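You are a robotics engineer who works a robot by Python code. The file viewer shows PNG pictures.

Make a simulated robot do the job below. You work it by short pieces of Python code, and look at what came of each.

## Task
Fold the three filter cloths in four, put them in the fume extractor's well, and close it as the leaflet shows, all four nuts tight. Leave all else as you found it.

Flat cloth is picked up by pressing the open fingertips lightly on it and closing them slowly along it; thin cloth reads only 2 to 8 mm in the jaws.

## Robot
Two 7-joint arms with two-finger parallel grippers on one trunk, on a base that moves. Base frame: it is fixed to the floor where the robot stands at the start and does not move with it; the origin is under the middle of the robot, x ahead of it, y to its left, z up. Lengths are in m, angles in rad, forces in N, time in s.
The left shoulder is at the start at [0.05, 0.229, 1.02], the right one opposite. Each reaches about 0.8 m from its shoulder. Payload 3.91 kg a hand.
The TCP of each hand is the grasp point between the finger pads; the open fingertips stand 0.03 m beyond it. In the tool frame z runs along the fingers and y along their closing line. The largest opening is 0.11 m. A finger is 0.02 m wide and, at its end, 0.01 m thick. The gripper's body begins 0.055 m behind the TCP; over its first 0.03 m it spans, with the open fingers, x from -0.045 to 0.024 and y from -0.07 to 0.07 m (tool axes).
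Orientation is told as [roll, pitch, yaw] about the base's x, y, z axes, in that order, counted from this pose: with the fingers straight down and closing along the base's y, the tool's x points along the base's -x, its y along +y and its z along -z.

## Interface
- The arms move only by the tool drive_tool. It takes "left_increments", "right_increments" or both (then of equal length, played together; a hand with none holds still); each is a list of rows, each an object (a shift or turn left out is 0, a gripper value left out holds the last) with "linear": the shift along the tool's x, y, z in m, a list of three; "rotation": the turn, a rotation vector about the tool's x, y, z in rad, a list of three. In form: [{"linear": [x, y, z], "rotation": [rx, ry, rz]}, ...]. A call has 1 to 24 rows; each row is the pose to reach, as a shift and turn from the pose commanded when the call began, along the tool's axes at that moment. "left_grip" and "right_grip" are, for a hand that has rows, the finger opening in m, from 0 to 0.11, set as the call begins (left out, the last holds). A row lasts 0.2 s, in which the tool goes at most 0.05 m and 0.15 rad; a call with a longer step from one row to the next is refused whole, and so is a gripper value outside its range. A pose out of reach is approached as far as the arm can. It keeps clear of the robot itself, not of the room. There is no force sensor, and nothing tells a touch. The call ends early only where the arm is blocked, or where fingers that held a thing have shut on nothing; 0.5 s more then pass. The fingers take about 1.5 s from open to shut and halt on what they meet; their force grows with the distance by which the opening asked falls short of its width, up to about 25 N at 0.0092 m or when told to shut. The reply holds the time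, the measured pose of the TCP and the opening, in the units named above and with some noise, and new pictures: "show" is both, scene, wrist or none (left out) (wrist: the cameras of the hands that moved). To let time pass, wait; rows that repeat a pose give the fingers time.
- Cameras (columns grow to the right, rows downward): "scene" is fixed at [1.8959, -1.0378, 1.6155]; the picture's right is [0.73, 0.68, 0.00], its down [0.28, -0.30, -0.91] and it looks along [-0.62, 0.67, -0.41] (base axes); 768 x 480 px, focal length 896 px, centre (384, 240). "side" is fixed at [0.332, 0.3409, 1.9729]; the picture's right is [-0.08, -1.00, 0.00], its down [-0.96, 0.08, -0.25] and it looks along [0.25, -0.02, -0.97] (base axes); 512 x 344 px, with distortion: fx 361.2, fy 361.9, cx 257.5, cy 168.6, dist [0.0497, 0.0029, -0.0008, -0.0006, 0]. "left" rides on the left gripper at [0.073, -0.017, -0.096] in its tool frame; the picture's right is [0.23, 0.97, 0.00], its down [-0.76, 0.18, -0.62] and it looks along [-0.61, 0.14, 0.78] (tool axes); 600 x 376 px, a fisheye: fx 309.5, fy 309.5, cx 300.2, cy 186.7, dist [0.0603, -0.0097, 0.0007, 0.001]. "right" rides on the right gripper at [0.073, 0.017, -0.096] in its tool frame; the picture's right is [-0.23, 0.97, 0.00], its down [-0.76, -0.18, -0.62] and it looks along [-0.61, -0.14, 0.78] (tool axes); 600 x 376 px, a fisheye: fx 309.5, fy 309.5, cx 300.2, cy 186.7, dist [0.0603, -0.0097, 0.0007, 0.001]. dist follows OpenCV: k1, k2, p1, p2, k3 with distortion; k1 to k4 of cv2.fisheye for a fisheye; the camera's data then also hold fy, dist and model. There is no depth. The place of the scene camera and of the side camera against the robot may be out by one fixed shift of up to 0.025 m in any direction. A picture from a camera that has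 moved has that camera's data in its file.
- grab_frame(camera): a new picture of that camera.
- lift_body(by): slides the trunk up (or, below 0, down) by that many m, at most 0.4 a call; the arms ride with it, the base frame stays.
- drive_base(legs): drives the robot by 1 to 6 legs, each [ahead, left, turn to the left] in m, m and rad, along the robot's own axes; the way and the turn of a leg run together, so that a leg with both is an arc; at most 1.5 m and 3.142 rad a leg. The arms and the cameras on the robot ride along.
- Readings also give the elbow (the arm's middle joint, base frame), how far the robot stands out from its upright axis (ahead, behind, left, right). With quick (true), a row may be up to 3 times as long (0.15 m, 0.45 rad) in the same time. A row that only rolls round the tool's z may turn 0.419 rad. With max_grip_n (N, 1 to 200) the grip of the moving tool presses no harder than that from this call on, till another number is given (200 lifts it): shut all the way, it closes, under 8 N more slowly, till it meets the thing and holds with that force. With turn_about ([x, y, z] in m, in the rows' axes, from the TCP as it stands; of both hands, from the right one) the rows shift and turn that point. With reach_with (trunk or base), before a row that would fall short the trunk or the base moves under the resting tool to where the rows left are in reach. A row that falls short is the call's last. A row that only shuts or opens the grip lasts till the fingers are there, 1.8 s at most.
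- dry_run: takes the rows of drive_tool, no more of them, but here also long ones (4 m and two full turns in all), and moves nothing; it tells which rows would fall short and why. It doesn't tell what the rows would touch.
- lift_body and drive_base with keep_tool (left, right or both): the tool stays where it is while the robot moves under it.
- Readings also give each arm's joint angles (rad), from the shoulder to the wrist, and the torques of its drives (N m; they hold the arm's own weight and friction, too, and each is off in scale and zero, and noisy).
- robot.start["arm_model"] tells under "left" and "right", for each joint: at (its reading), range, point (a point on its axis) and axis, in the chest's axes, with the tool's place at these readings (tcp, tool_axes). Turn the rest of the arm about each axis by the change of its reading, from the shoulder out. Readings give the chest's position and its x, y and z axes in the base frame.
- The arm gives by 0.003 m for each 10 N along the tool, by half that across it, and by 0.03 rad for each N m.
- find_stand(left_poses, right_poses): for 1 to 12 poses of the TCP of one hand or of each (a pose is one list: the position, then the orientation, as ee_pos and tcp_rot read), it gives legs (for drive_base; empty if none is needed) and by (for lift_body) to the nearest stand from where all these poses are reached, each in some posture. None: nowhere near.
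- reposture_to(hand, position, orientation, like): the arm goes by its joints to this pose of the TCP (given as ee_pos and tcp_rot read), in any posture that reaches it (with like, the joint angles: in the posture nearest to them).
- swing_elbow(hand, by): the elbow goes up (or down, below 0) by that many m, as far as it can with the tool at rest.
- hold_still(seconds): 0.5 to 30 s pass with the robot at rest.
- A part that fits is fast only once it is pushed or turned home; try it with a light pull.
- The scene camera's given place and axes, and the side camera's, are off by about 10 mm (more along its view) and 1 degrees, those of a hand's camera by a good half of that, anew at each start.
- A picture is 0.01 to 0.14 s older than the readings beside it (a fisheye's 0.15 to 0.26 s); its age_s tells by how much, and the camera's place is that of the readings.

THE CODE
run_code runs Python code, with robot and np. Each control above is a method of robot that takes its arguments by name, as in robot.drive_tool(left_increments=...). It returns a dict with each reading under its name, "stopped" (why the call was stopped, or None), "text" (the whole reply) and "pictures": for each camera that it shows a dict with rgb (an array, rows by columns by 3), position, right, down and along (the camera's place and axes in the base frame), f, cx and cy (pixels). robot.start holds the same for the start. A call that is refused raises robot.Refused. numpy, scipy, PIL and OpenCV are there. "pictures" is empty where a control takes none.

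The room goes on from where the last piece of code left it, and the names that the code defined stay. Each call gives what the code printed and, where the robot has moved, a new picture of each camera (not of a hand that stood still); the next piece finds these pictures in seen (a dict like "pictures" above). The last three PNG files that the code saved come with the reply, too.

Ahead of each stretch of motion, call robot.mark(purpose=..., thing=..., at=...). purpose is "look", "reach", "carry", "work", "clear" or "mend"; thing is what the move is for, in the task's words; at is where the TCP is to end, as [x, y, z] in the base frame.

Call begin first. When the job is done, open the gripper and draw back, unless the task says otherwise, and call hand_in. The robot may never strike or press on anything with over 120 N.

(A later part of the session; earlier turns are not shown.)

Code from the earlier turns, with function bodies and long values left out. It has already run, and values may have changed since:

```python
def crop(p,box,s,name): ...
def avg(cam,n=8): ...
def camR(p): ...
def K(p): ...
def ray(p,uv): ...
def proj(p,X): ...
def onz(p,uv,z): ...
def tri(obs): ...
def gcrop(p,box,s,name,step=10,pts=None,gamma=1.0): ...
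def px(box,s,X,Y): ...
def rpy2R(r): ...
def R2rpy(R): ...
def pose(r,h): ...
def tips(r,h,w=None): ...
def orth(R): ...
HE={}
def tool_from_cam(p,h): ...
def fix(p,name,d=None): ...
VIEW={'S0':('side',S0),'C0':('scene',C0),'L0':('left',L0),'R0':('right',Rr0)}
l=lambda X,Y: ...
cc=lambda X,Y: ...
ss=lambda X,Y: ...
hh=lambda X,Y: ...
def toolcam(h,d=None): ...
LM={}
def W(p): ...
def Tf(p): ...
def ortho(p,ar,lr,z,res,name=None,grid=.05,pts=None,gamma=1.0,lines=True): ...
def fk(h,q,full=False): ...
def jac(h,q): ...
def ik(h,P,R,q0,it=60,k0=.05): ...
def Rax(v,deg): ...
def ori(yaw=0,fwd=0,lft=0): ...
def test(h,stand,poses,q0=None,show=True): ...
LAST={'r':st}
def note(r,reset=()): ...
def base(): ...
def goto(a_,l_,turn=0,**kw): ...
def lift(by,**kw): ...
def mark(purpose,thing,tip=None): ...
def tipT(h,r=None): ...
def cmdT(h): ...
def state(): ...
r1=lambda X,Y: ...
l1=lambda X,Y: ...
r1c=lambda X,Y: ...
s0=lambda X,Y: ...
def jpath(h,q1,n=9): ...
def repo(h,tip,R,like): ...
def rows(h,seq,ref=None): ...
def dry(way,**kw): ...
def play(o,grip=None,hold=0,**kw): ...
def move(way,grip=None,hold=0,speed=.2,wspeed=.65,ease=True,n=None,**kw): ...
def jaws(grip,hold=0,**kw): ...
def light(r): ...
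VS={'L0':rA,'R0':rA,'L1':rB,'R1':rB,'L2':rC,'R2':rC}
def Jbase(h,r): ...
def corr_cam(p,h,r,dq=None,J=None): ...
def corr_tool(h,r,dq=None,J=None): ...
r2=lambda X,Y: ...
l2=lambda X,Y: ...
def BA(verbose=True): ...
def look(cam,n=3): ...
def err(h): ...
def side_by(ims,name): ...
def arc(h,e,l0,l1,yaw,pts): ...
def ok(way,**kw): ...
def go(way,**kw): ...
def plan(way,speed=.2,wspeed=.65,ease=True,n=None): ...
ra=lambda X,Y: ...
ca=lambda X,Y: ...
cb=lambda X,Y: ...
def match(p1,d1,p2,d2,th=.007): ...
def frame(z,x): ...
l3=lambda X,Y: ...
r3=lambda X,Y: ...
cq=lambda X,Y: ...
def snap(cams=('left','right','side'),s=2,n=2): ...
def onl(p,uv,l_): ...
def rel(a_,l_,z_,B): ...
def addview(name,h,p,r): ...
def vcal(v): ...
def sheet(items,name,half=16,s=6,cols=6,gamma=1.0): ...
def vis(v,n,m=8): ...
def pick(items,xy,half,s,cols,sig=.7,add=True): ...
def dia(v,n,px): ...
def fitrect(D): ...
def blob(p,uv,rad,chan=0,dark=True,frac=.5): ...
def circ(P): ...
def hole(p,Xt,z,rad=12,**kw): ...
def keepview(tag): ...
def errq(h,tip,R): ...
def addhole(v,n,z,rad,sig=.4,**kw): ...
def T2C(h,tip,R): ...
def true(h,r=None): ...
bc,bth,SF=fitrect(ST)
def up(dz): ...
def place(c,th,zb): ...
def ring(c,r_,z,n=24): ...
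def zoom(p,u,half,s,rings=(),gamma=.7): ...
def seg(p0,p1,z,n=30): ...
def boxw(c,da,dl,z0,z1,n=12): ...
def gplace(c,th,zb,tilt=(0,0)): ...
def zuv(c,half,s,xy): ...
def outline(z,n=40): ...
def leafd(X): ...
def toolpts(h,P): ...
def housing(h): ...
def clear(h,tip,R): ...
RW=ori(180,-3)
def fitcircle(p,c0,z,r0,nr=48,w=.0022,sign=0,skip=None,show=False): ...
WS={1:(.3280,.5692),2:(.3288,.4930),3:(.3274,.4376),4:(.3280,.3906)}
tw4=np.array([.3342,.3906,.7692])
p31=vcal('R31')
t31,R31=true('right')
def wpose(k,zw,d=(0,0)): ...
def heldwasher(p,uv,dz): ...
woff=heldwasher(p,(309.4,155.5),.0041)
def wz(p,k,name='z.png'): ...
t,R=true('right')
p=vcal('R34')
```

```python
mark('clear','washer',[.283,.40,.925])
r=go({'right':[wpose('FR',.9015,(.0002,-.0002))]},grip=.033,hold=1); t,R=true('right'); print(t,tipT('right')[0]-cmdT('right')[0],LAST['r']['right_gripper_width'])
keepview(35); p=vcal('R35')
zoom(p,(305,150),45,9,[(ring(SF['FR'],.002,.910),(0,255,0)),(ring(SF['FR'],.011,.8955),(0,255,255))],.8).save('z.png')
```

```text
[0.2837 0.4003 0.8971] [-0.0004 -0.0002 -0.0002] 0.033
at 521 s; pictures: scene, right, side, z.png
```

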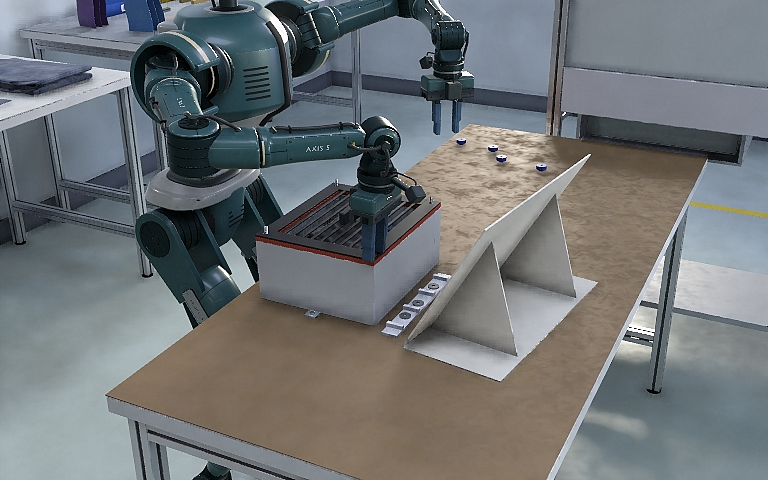

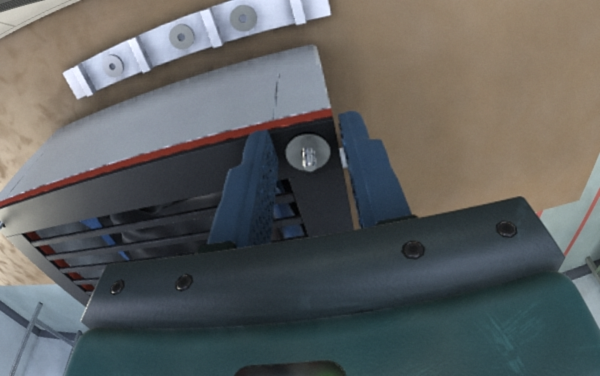

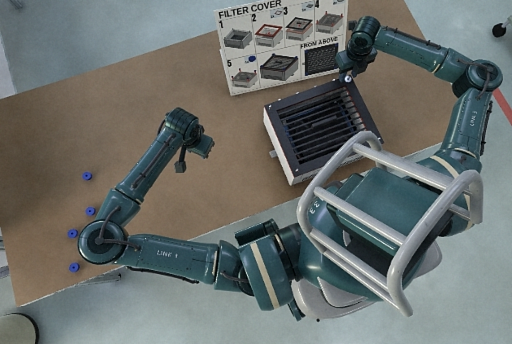

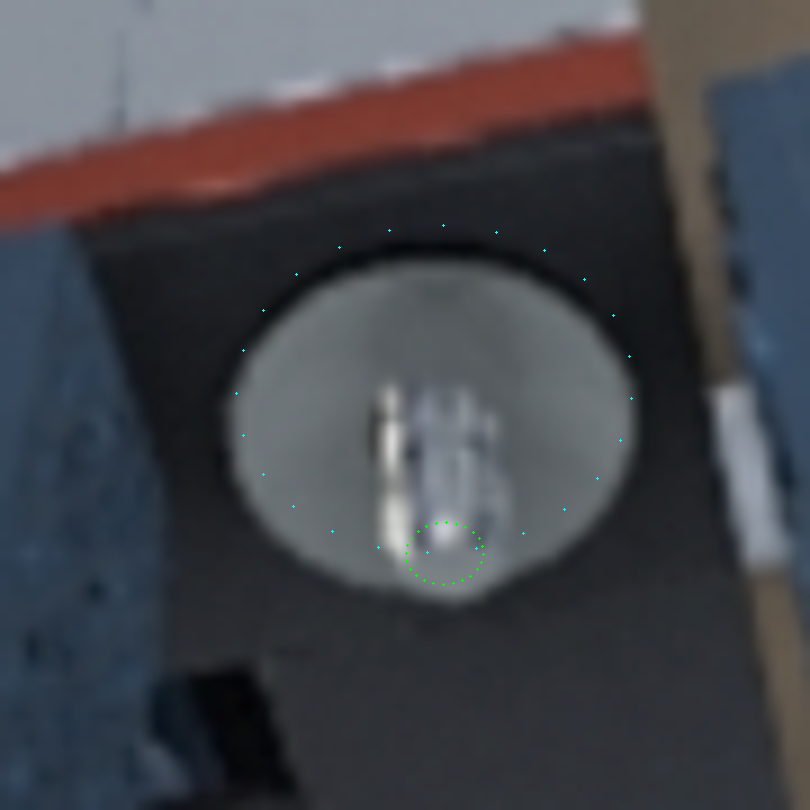

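```python
RW=ori(180,-2)
def wtip(k,z,d=(0,0)): return T2C('right',np.array([WS[k][0]+.0068+d[0],WS[k][1]+d[1],z]),RW)
mark('reach','washer',[WS[2][0]+.007,WS[2][1],.764])
r=go({'right':[T2C('right',np.array([.2845,.4005,.922]),RW),T2C('right',np.array([.328,.47,.915]),RW),wtip(2,.84,(.005,0)),wtip(2,.7735,(.001,0))]},speed=[.12,.2,.18,.11]); t,R=true('right'); print(t,tipT('right')[0]-cmdT('right')[0])
keepview(36); p=vcal('R36')
for k in(1,2,3): print(k,fitcircle(p,WS[k],.7655,.011,w=.002,skip=lambda a:np.cos(a)>.3),WS[k])
zoom(p,(300,130),70,7,[(ring(WS[2],.011,.7655),(0,255,0)),(ring(WS[2],.0033,.7655),(0,255,0))],.8).save('z.png')
ortho(p,(.285,.36),(.40,.58),.7655,.00014,'b.png',grid=.01,gamma=.9,lines=False)
```

```text
[0.3369 0.4927 0.7738] [ 0.0003 -0.0003  0.0004]
1 (array([0.3296, 0.5667]), np.float64(0.012019681991067005), np.float64(0.0002904001674118844), 29) (0.328, 0.5692)
2 (array([0.329 , 0.4916]), np.float64(0.011165075919316468), np.float64(0.00010585256946808296), 28) (0.3288, 0.493)
3 (array([0.3274, 0.4367]), np.float64(0.011006678079087492), np.float64(9.841673119944175e-05), 27) (0.3274, 0.4376)
at 523 s; pictures: scene, right, side, z.png, b.png
```

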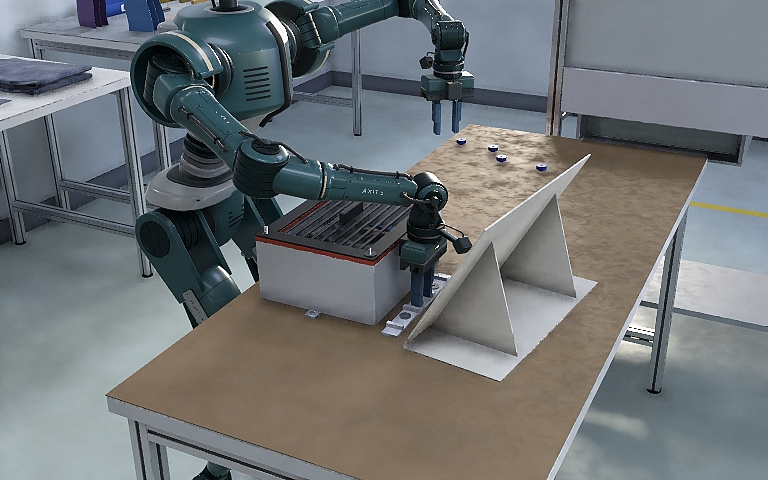

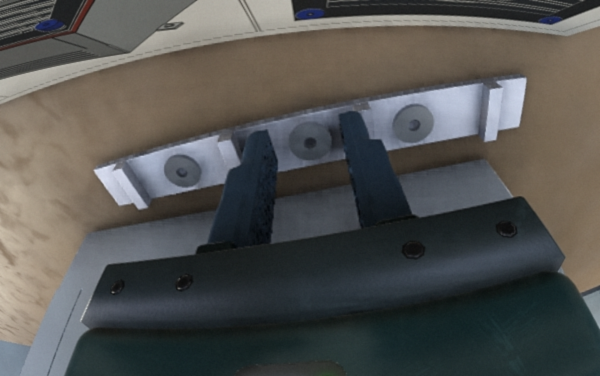

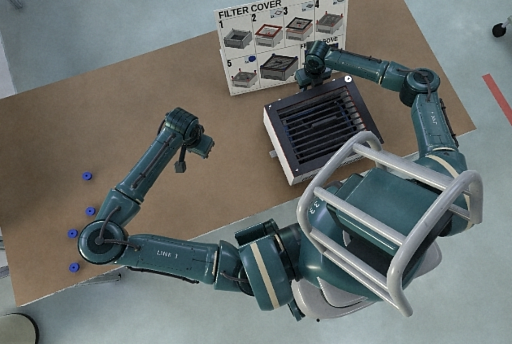

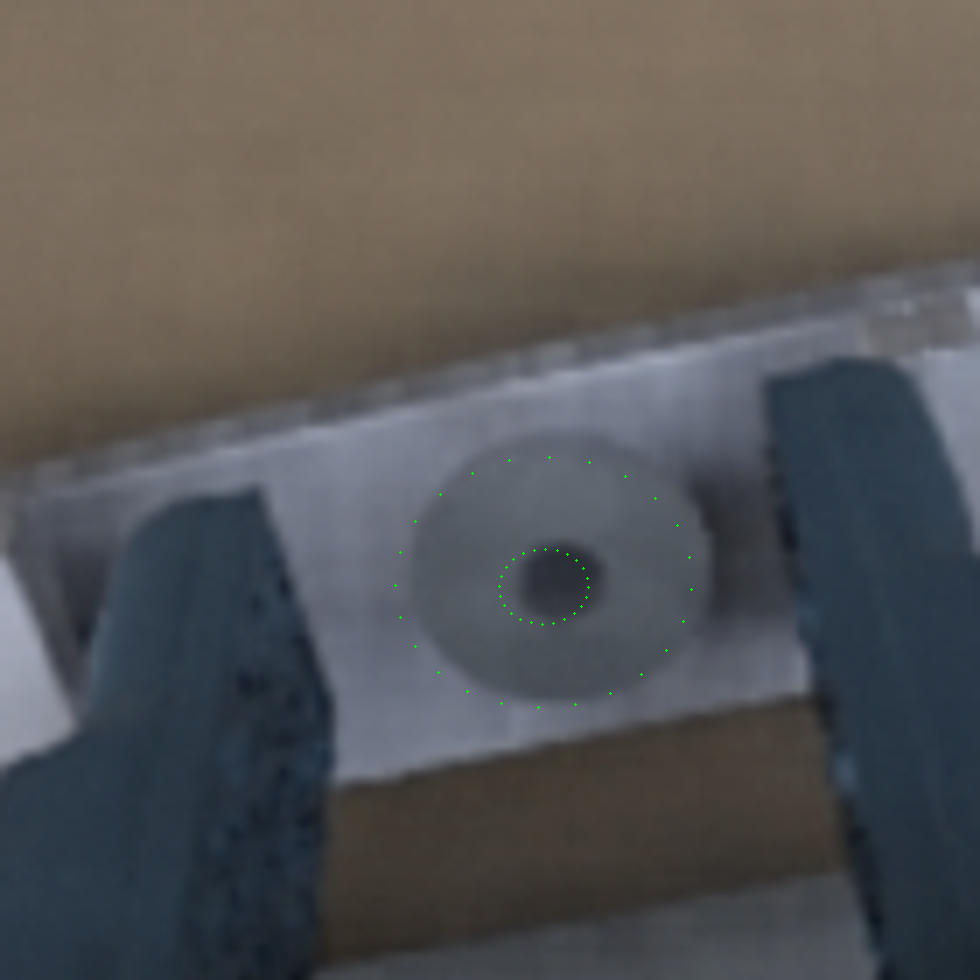

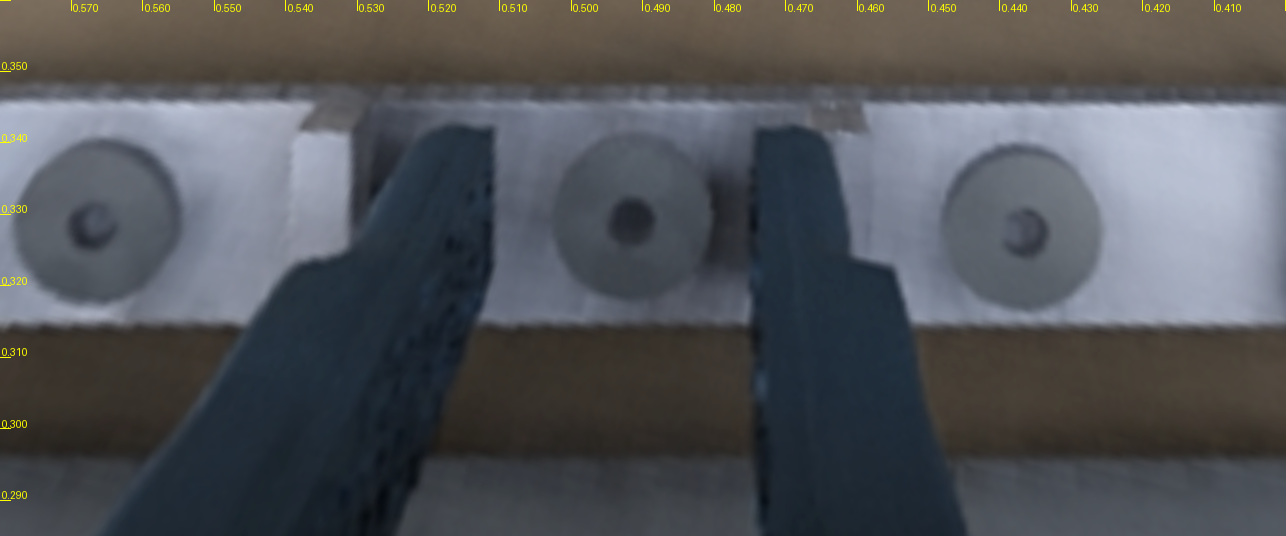

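```python
for k in(1,2,3): LM[f'w{k}']=W([*WS[k],.7662])
itw=[(v,f'w{k}') for k in(1,2,3) for v in('R29','R30','R32','R35','R36','L4','L5') if vis(v,f'w{k}',5)]
print(itw); sheet(itw,'s1.png',half=11,s=9,cols=7)
zoom(vcal('R35'),(309,166),12,20,[],.7).save('z.png')
```

```text
[('R29', 'w1'), ('R30', 'w1'), ('R32', 'w1'), ('R35', 'w1'), ('R36', 'w1'), ('R29', 'w2'), ('R30', 'w2'), ('R32', 'w2'), ('R35', 'w2'), ('R36', 'w2'), ('L4', 'w2'), ('L5', 'w2'), ('R29', 'w3'), ('R30', 'w3'), ('R32', 'w3'), ('R35', 'w3'), ('R36', 'w3'), ('L4', 'w3'), ('L5', 'w3')]
at 523 s; pictures: t.png, s1.png, z.png
```

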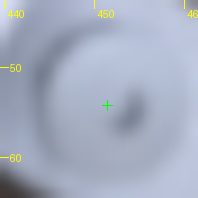

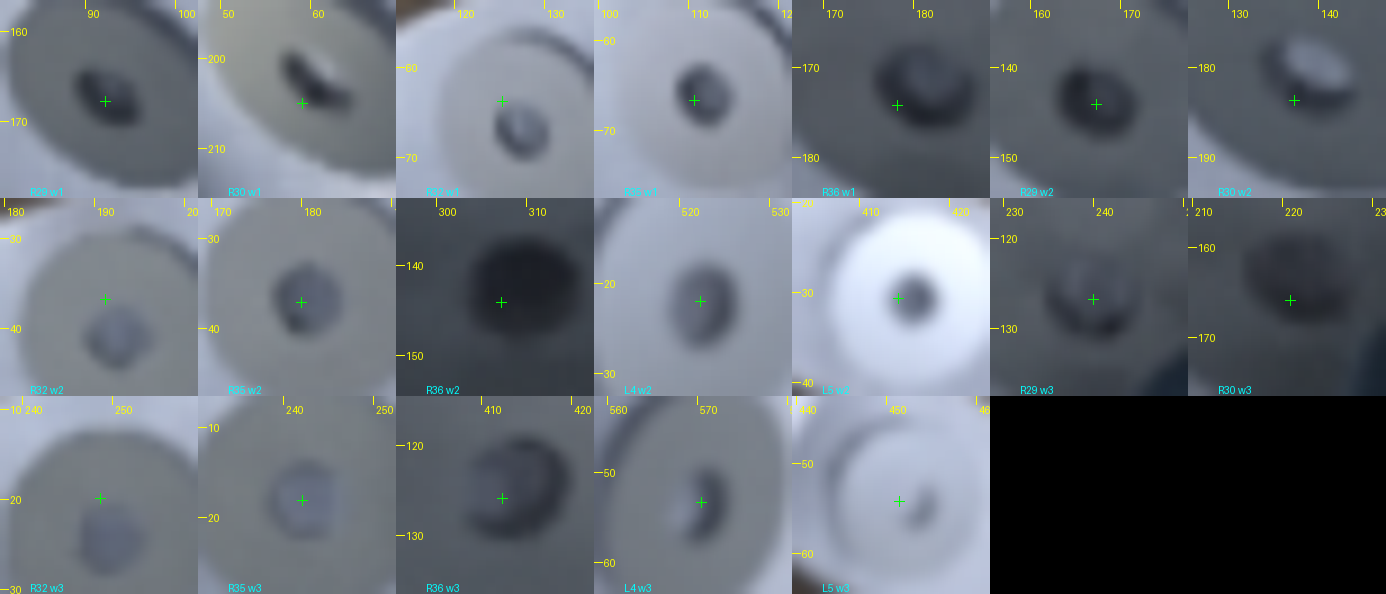

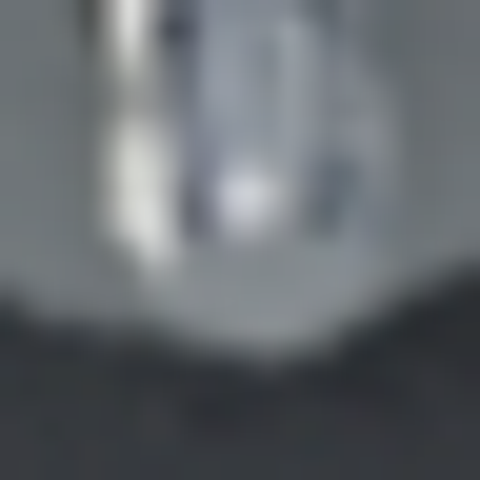

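```python
for i in range(3):
    g=robot.grab_frame(camera='right'); pp=g['pictures']['right']; print({k:v for k,v in g.items() if k not in('pictures','text')}.keys(),g.get('time'),pp.get('age_s'),Tf(pp['position']))
print(LAST['r']['time'],Tf(VIEW['R36'][1]['position']))
def camfromreading(h,r): t,R=pose(r,h); return Tf(t+R@HE[h][0])
for v in('R29','R30','R32','R33','R35','R36'): print(v,Tf(VIEW[v][1]['position'])-camfromreading('right',VS[v]),VIEW[v][1].get('age_s'))
p=look('right',4); print(fitcircle(p,WS[2],.7655,.011,w=.002,skip=lambda a:np.cos(a)>.3))
```

```text
dict_keys(['stopped', 'taken']) None 0.219 [0.4107 0.4746 0.8913]
dict_keys(['stopped', 'taken']) None 0.219 [0.4107 0.4746 0.8913]
dict_keys(['stopped', 'taken']) None 0.219 [0.4107 0.4746 0.8913]
523.1 [0.4107 0.4746 0.8913]
R29 [-0.0001 -0.0012 -0.0001] 0.218
R30 [-0.0003 -0.0009 -0.0003] 0.225
R32 [-0.     -0.0007  0.    ] 0.241
R33 [-0.0001 -0.0009 -0.0002] 0.247
R35 [-0.0003 -0.0009 -0.0001] 0.224
R36 [-0.0001 -0.0008 -0.0005] 0.219
(array([0.329 , 0.4915]), np.float64(0.011177154357571191), np.float64(0.00012150088526670377), 29)
at 523 s; pictures: none, as the robot has not moved
```

```python
def settle(s=.5): return note(robot.hold_still(seconds=s))
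settle(); keepview(37); p=vcal('R37'); print(true('right'))
for k in(1,2,3): print(k,fitcircle(p,WS[k],.7655,.011,w=.003,skip=lambda a:np.cos(a)>.3),WS[k])
ortho(p,(.285,.36),(.40,.58),.7655,.00014,'b.png',grid=.01,gamma=.9,lines=False)
itw=[(v,f'w{k}') for k in(1,2,3) for v in('R35','R37','L4','L5') if vis(v,f'w{k}',5)]
print(itw); sheet(itw,'s1.png',half=11,s=9,cols=5)
```

```text
(array([0.3369, 0.4929, 0.7739]), array([[ 0.9994, -0.0021, -0.0352],
       [-0.0022, -1.    , -0.0034],
       [-0.0352,  0.0034, -0.9994]]))
1 (array([0.328 , 0.5674]), np.float64(0.011611031851169866), np.float64(0.00018156977664942134), 29) (0.328, 0.5692)
2 (array([0.3282, 0.4919]), np.float64(0.01116264575397903), np.float64(2.8399620111991403e-05), 27) (0.3288, 0.493)
3 (array([0.3268, 0.4369]), np.float64(0.011069589966600957), np.float64(0.00014941180156789746), 29) (0.3274, 0.4376)
[('R35', 'w1'), ('R37', 'w1'), ('R35', 'w2'), ('R37', 'w2'), ('L4', 'w2'), ('L5', 'w2'), ('R35', 'w3'), ('R37', 'w3'), ('L4', 'w3'), ('L5', 'w3')]
at 524 s; pictures: scene, side, b.png, t.png, s1.png
```

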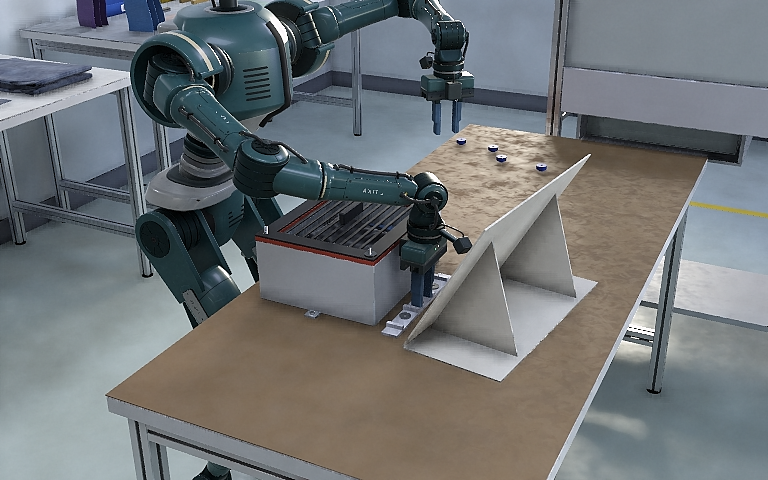

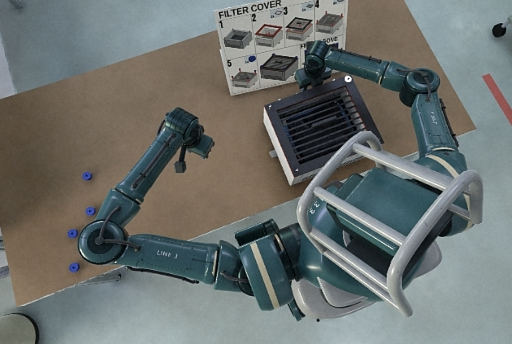

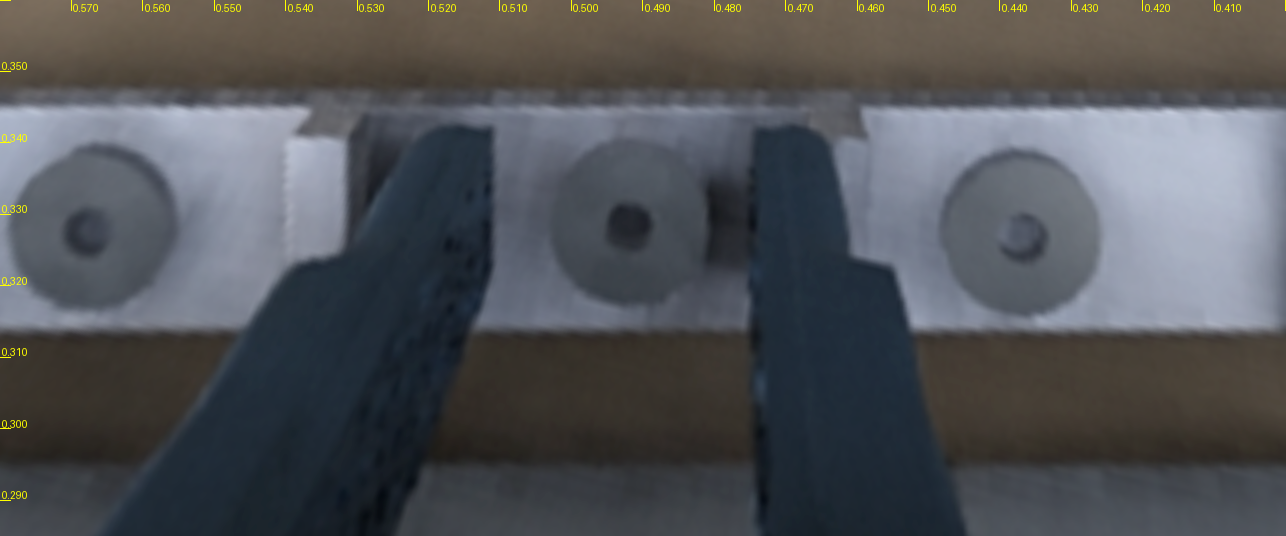

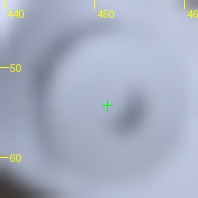

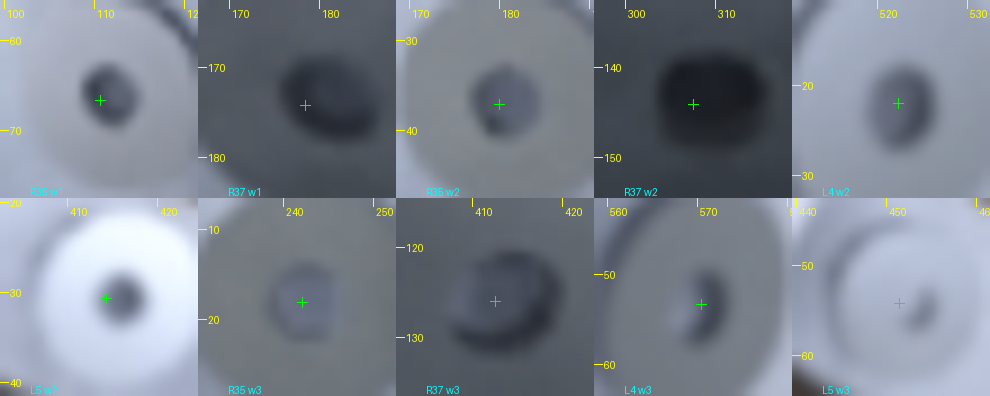

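```python
WS.update({1:(.3277,.5678),2:(.3282,.4919),3:(.3268,.4368)})
jaws({'right':.0275})
r=go({'right':[wtip(2,.7630,(-.0003,.0003))]},speed=.02,hold=1); t,R=true('right'); print(t,tipT('right')[0]-cmdT('right')[0],LAST['r']['right_gripper_width'],LAST['r']['right_joint torques'])
keepview(38); p=vcal('R38')
zoom(p,(305,145),45,10,[(ring(WS[2],.011,.7655),(0,255,0)),(ring(WS[2],.0033,.7655),(0,255,0))],.7).save('z.png')
```

```text
[0.335  0.4929 0.7658] [0.0004 0.0007 0.0029] 0.0288 [12.64, 0.73, 4.17, 1.32, -0.05, 0.21, -0.06]
at 525 s; pictures: scene, right, side, z.png
```

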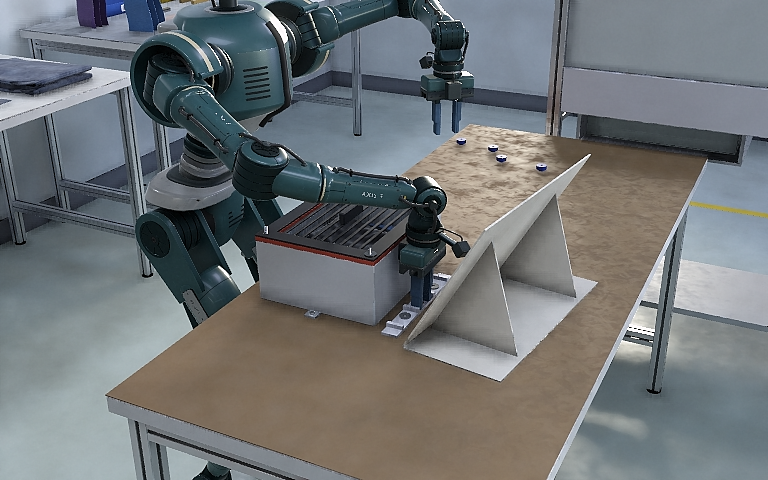

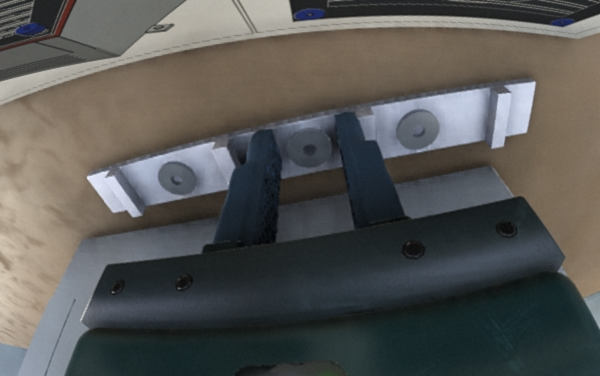

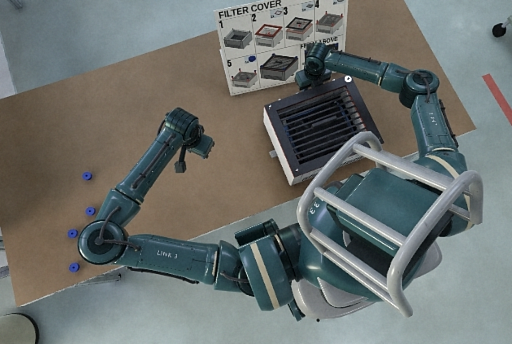

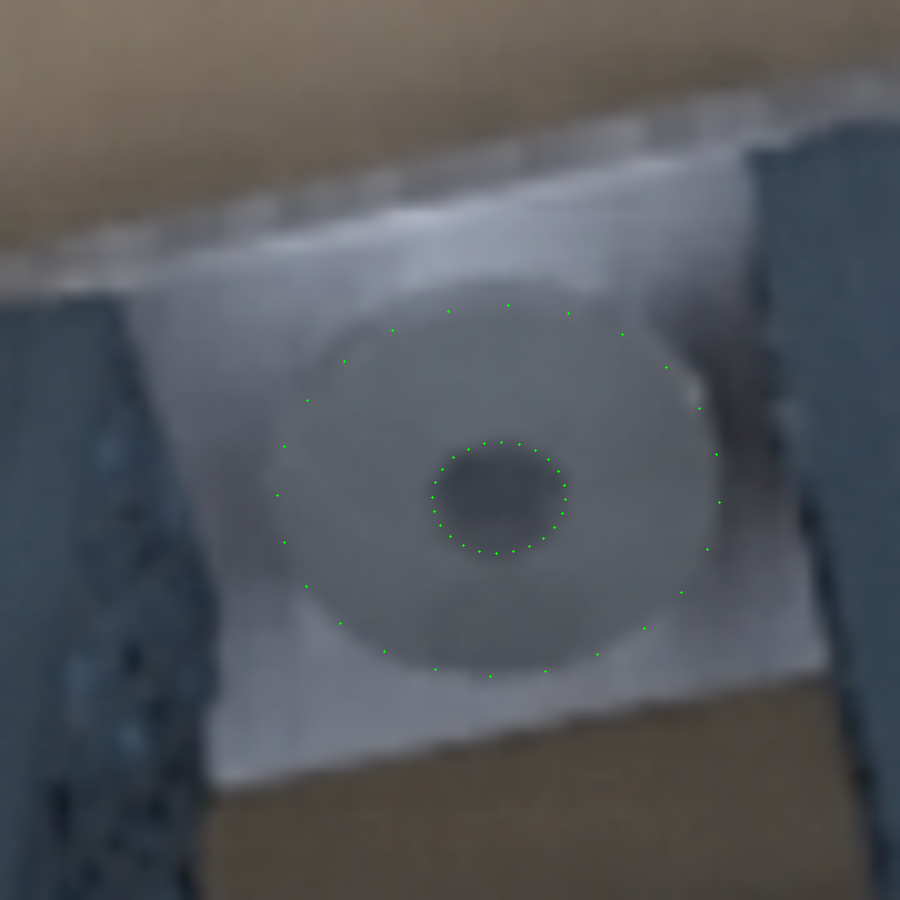

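```python
r=go({'right':[wtip(2,.7648,(-.0003,-.0002))]},speed=.02); print(true('right')[0],tipT('right')[0]-cmdT('right')[0])
jaws({'right':.0},max_grip_n=10); print(LAST['r']['right_gripper_width'],true('right')[0],tipT('right')[0]-cmdT('right')[0])
keepview(39)
mark('carry','washer onto the near left stud',[.062,.67,.895])
r=go({'right':[wtip(2,.785,(.001,0))]},speed=.05,hold=1); print(LAST['r']['right_gripper_width'])
keepview(40)
side_by([zoom(vcal(v),(305,145),40,8,[],.7) for v in('R39','R40')],'z.png')
```

```text
[0.335  0.4929 0.7658] [0.0003 0.0011 0.0011]
0.0213 [0.3347 0.4907 0.7659] [-0.     -0.001   0.0012]
0.0213
at 528 s; pictures: scene, right, side, z.png
```

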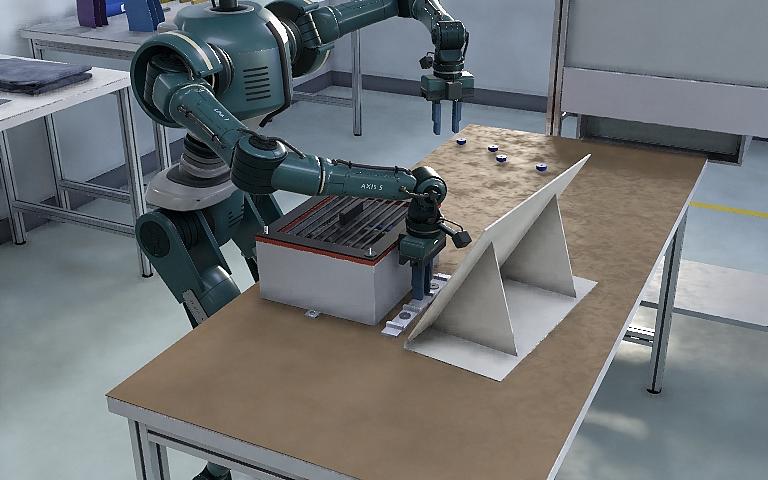

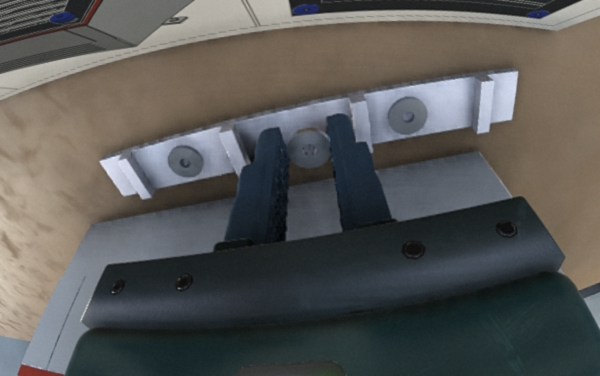

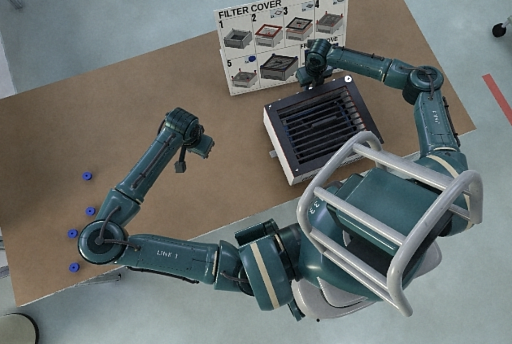

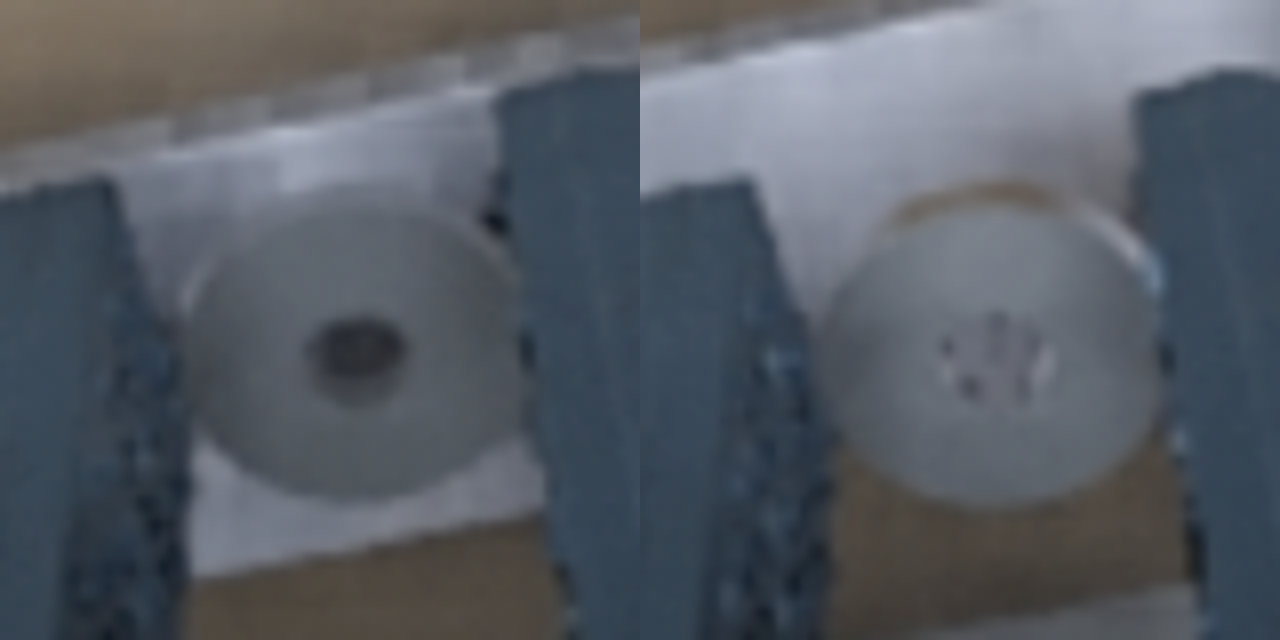

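```python
for z in(.910,.911,.912): print(z,Tf(onz(vcal('R35'),(309.75,168.3),z)),SF['FR'])
woff=heldwasher(vcal('R40'),(309.0,149.6),.0017); print(woff)
r=go({'right':[wtip(2,.85,(.003,0)),T2C('right',np.array([.318,.51,.93]),RW),T2C('right',np.array([.17,.61,.945]),RW),wpose('NL',.9385)]},speed=[.16,.18,.22,.16],hold=1); t,R=true('right'); print(t+woff,SF['NL'],tipT('right')[0]-cmdT('right')[0],LAST['r']['right_gripper_width'])
keepview(41); p=vcal('R41')
zoom(p,(308,125),45,10,[(ring(SF['NL'],.002,.9112),(0,255,0)),(ring(SF['NL'],.0037,.895),(0,255,255)),(ring(t+woff,.0033,(t+woff)[2]),(255,255,0))],.7).save('z.png')
```

```text
0.91 [0.2752 0.4003 0.91  ] [0.2766 0.4004]
0.911 [0.276  0.4001 0.911 ] [0.2766 0.4004]
0.912 [0.2767 0.4    0.912 ] [0.2766 0.4004]
[-0.0053 -0.0008  0.0017]
[0.0555 0.6705 0.9384] [0.0564 0.6702] [-0.0008  0.0002 -0.0001] 0.0213
at 531 s; pictures: scene, right, side, z.png
```

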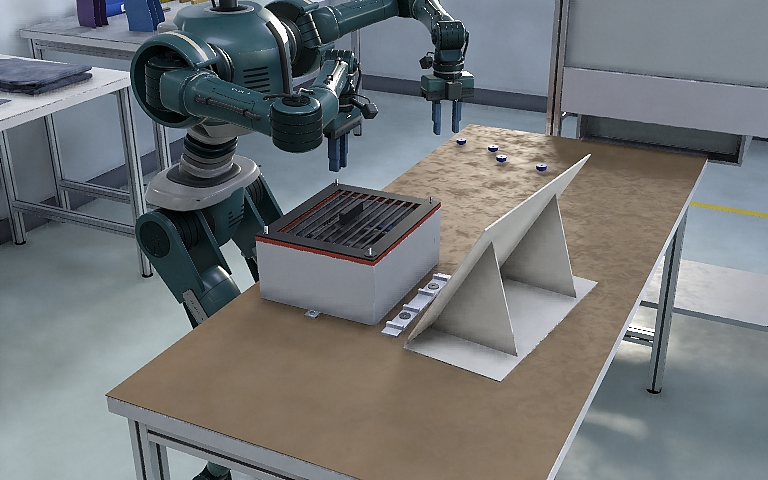

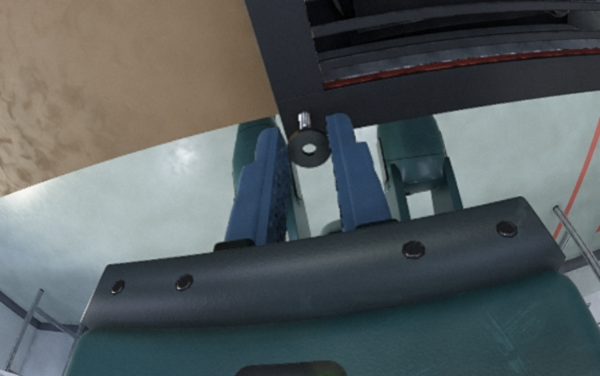

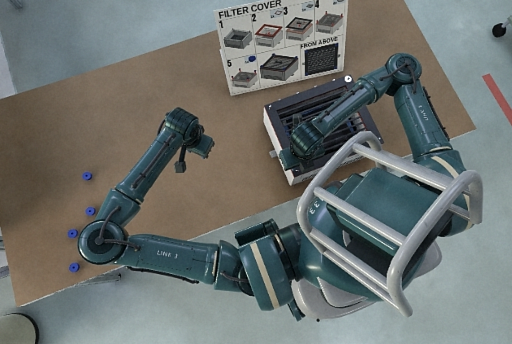

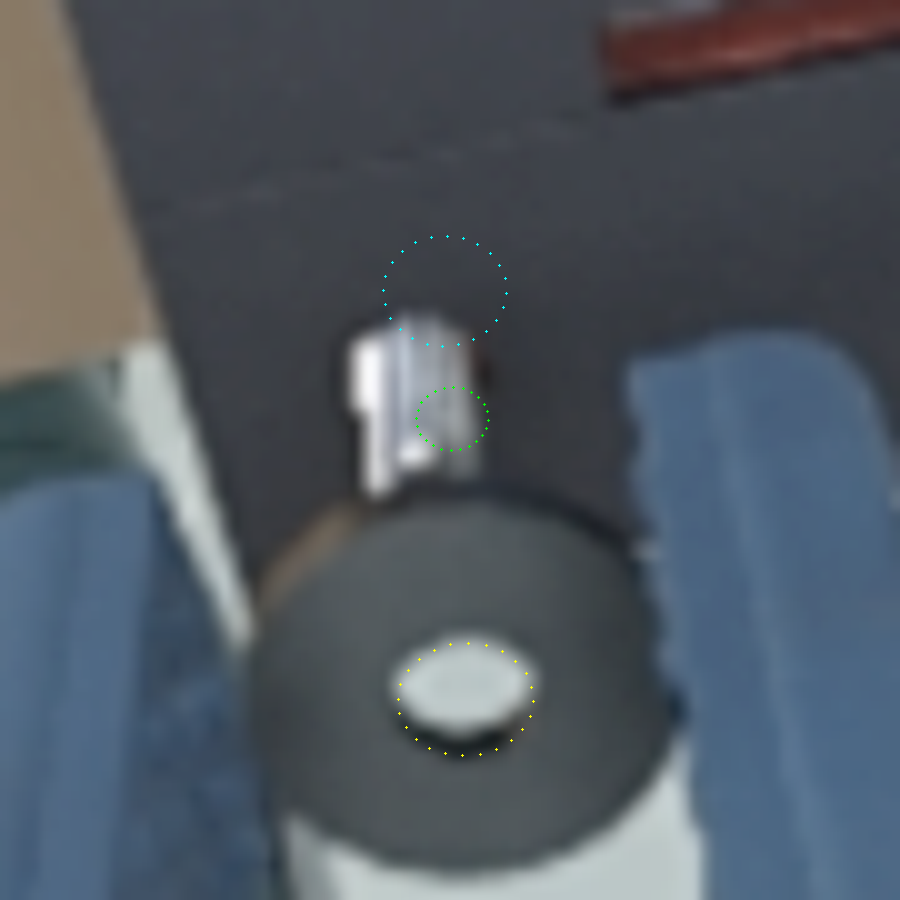

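```python
settle(); t,R=true('right'); print(t+woff,SF['NL'],tipT('right')[0]-cmdT('right')[0],LAST['r']['right_joint angles'])
keepview(42); p=vcal('R42')
zoom(p,(308,125),45,10,[(ring(SF['NL'],.002,.9112),(0,255,0)),(ring(SF['NL'],.0037,.895),(0,255,255)),(ring(t+woff,.0033,(t+woff)[2]),(255,255,0)),(outline(.895,100),(255,0,255))],.7).save('z.png')
```

```text
[0.0558 0.6704 0.9385] [0.0564 0.6702] [-0.0005  0.0001  0.    ] [1.477, 0.222, -1.496, 2.131, 1.567, -1.67, -1.237]
at 532 s; pictures: scene, side, z.png
```

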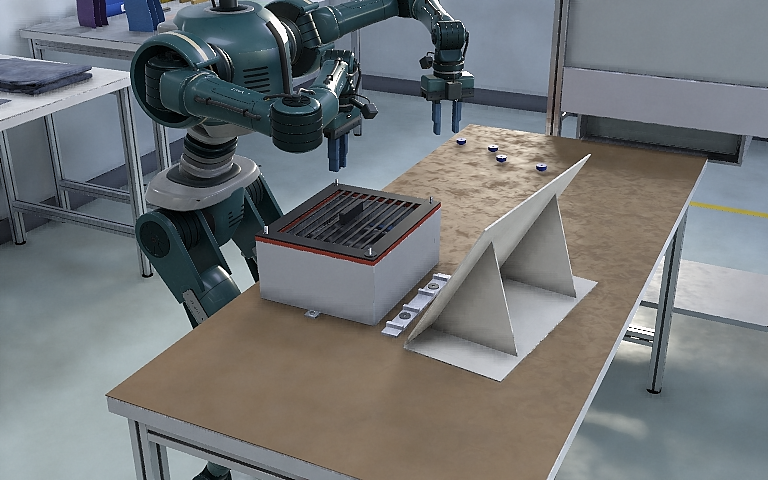

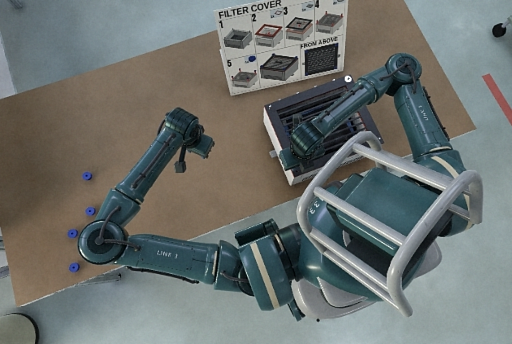

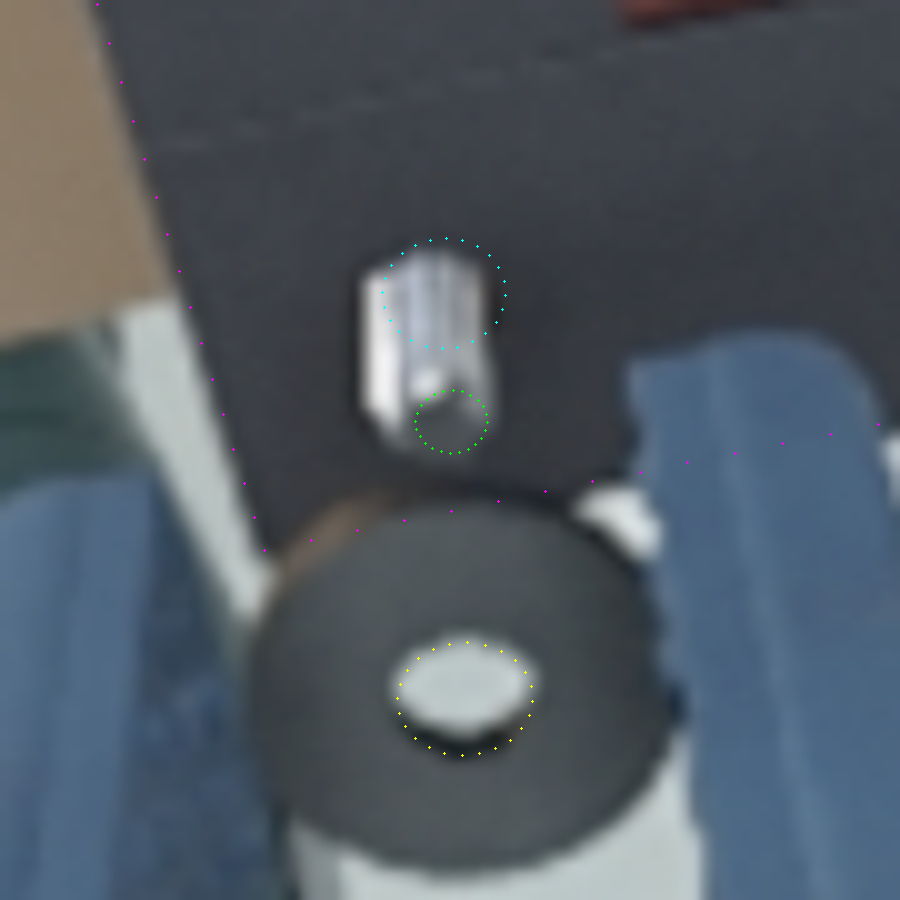

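```python
sx=Tf(onz(p,(306.1,122.5),.9112)); d=sx[:2]-SF['NL']; print(sx,d)
d=d+[.0002,0]
r=go({'right':[wpose('NL',.916,d),wpose('NL',.9065,d)]},speed=[.04,.014]); settle(); t,R=true('right'); print(t+woff,tipT('right')[0]-cmdT('right')[0],LAST['r']['right_gripper_width'])
keepview(43); p=vcal('R43')
zoom(p,(308,148),35,12,[(ring(sx,.002,.9112),(0,255,0))],.6).save('z.png')
```

```text
[0.0561 0.6712 0.9112] [-0.0003  0.001 ]
[0.0563 0.6716 0.9066] [-0.      0.0004  0.0002] 0.0213
at 534 s; pictures: scene, right, side, z.png
```

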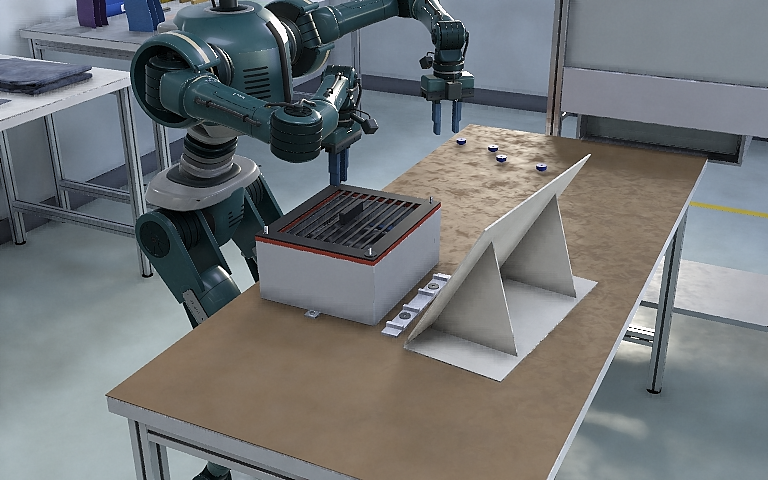

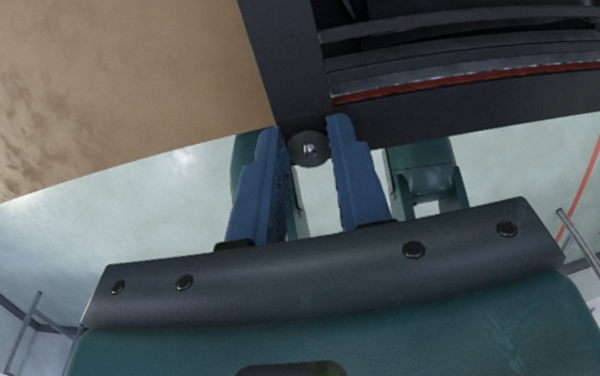

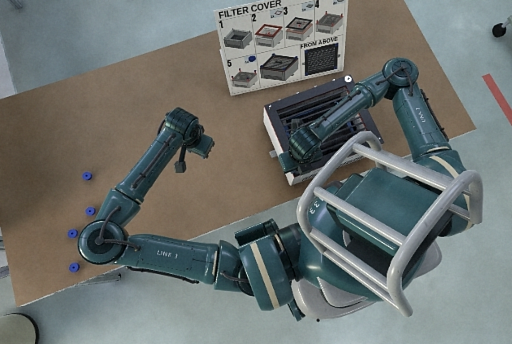

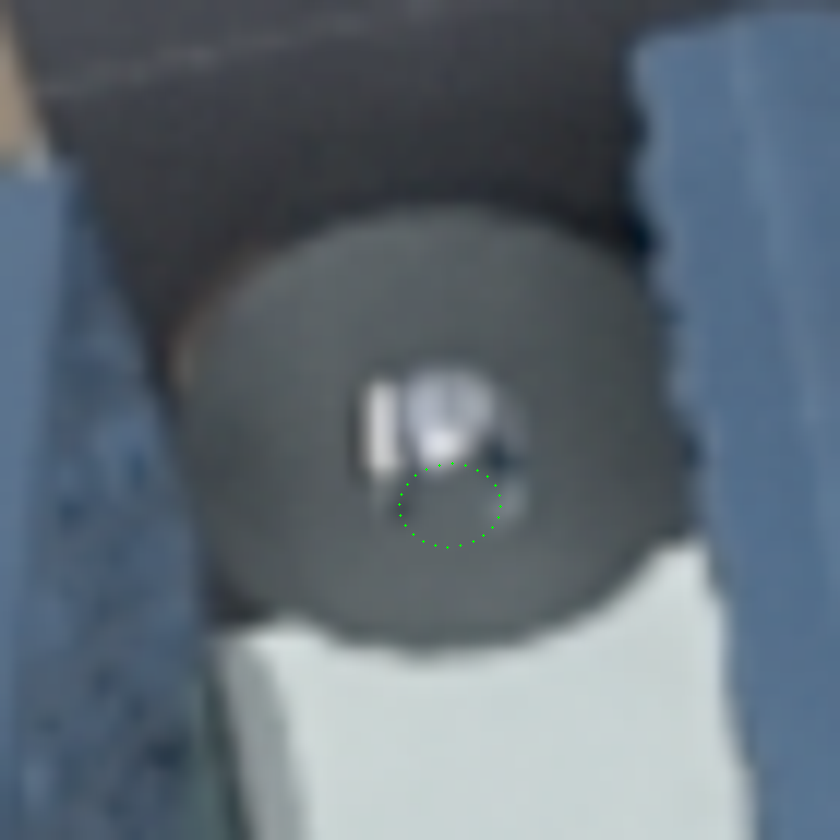

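```python
r=go({'right':[wpose('NL',.8995,d+[0,-.0002])]},speed=.025); print(tipT('right')[0]-cmdT('right')[0])
mark('clear','washer',[.062,.671,.925])
jaws({'right':.0285},hold=1); keepview(44); pa=vcal('R44')
t,R=true('right')
WS.update({1:(.3290,.5665),3:(.3281,.4375)})
mark('reach','washer',[WS[1][0]+.007,WS[1][1],.766])
r=go({'right':[T2C('right',np.array([t[0]+.001,t[1],.925]),RW),T2C('right',np.array([.20,.625,.935]),RW),T2C('right',np.array([.328,.575,.915]),RW),wtip(1,.84,(.004,0)),wtip(1,.7755,(0,0))]},speed=[.12,.22,.22,.18,.11]); settle(); t,R=true('right'); print(t,tipT('right')[0]-cmdT('right')[0],LAST['r']['right_gripper_width'])
keepview(45); p=vcal('R45')
print(fitcircle(p,WS[1],.7675,.011,w=.003,skip=lambda a:np.cos(a)>.3),WS[1])
zoom(pa,(308,148),35,8,[(ring(sx,.002,.9112),(0,255,0)),(ring(sx,.011,.897),(0,255,255))],.6).save('z.png')
ortho(p,(.285,.36),(.50,.64),.7675,.00014,'b.png',grid=.01,gamma=.9,lines=False)
```

```text
[-0.0001  0.0002 -0.0001]
[0.3357 0.5664 0.7754] [-0.0001 -0.0001  0.0001] 0.0282
(array([0.3283, 0.5669]), np.float64(0.010989641386680554), np.float64(0.00012861467073396575), 28) (0.329, 0.5665)
at 540 s; pictures: scene, right, side, z.png, b.png
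```

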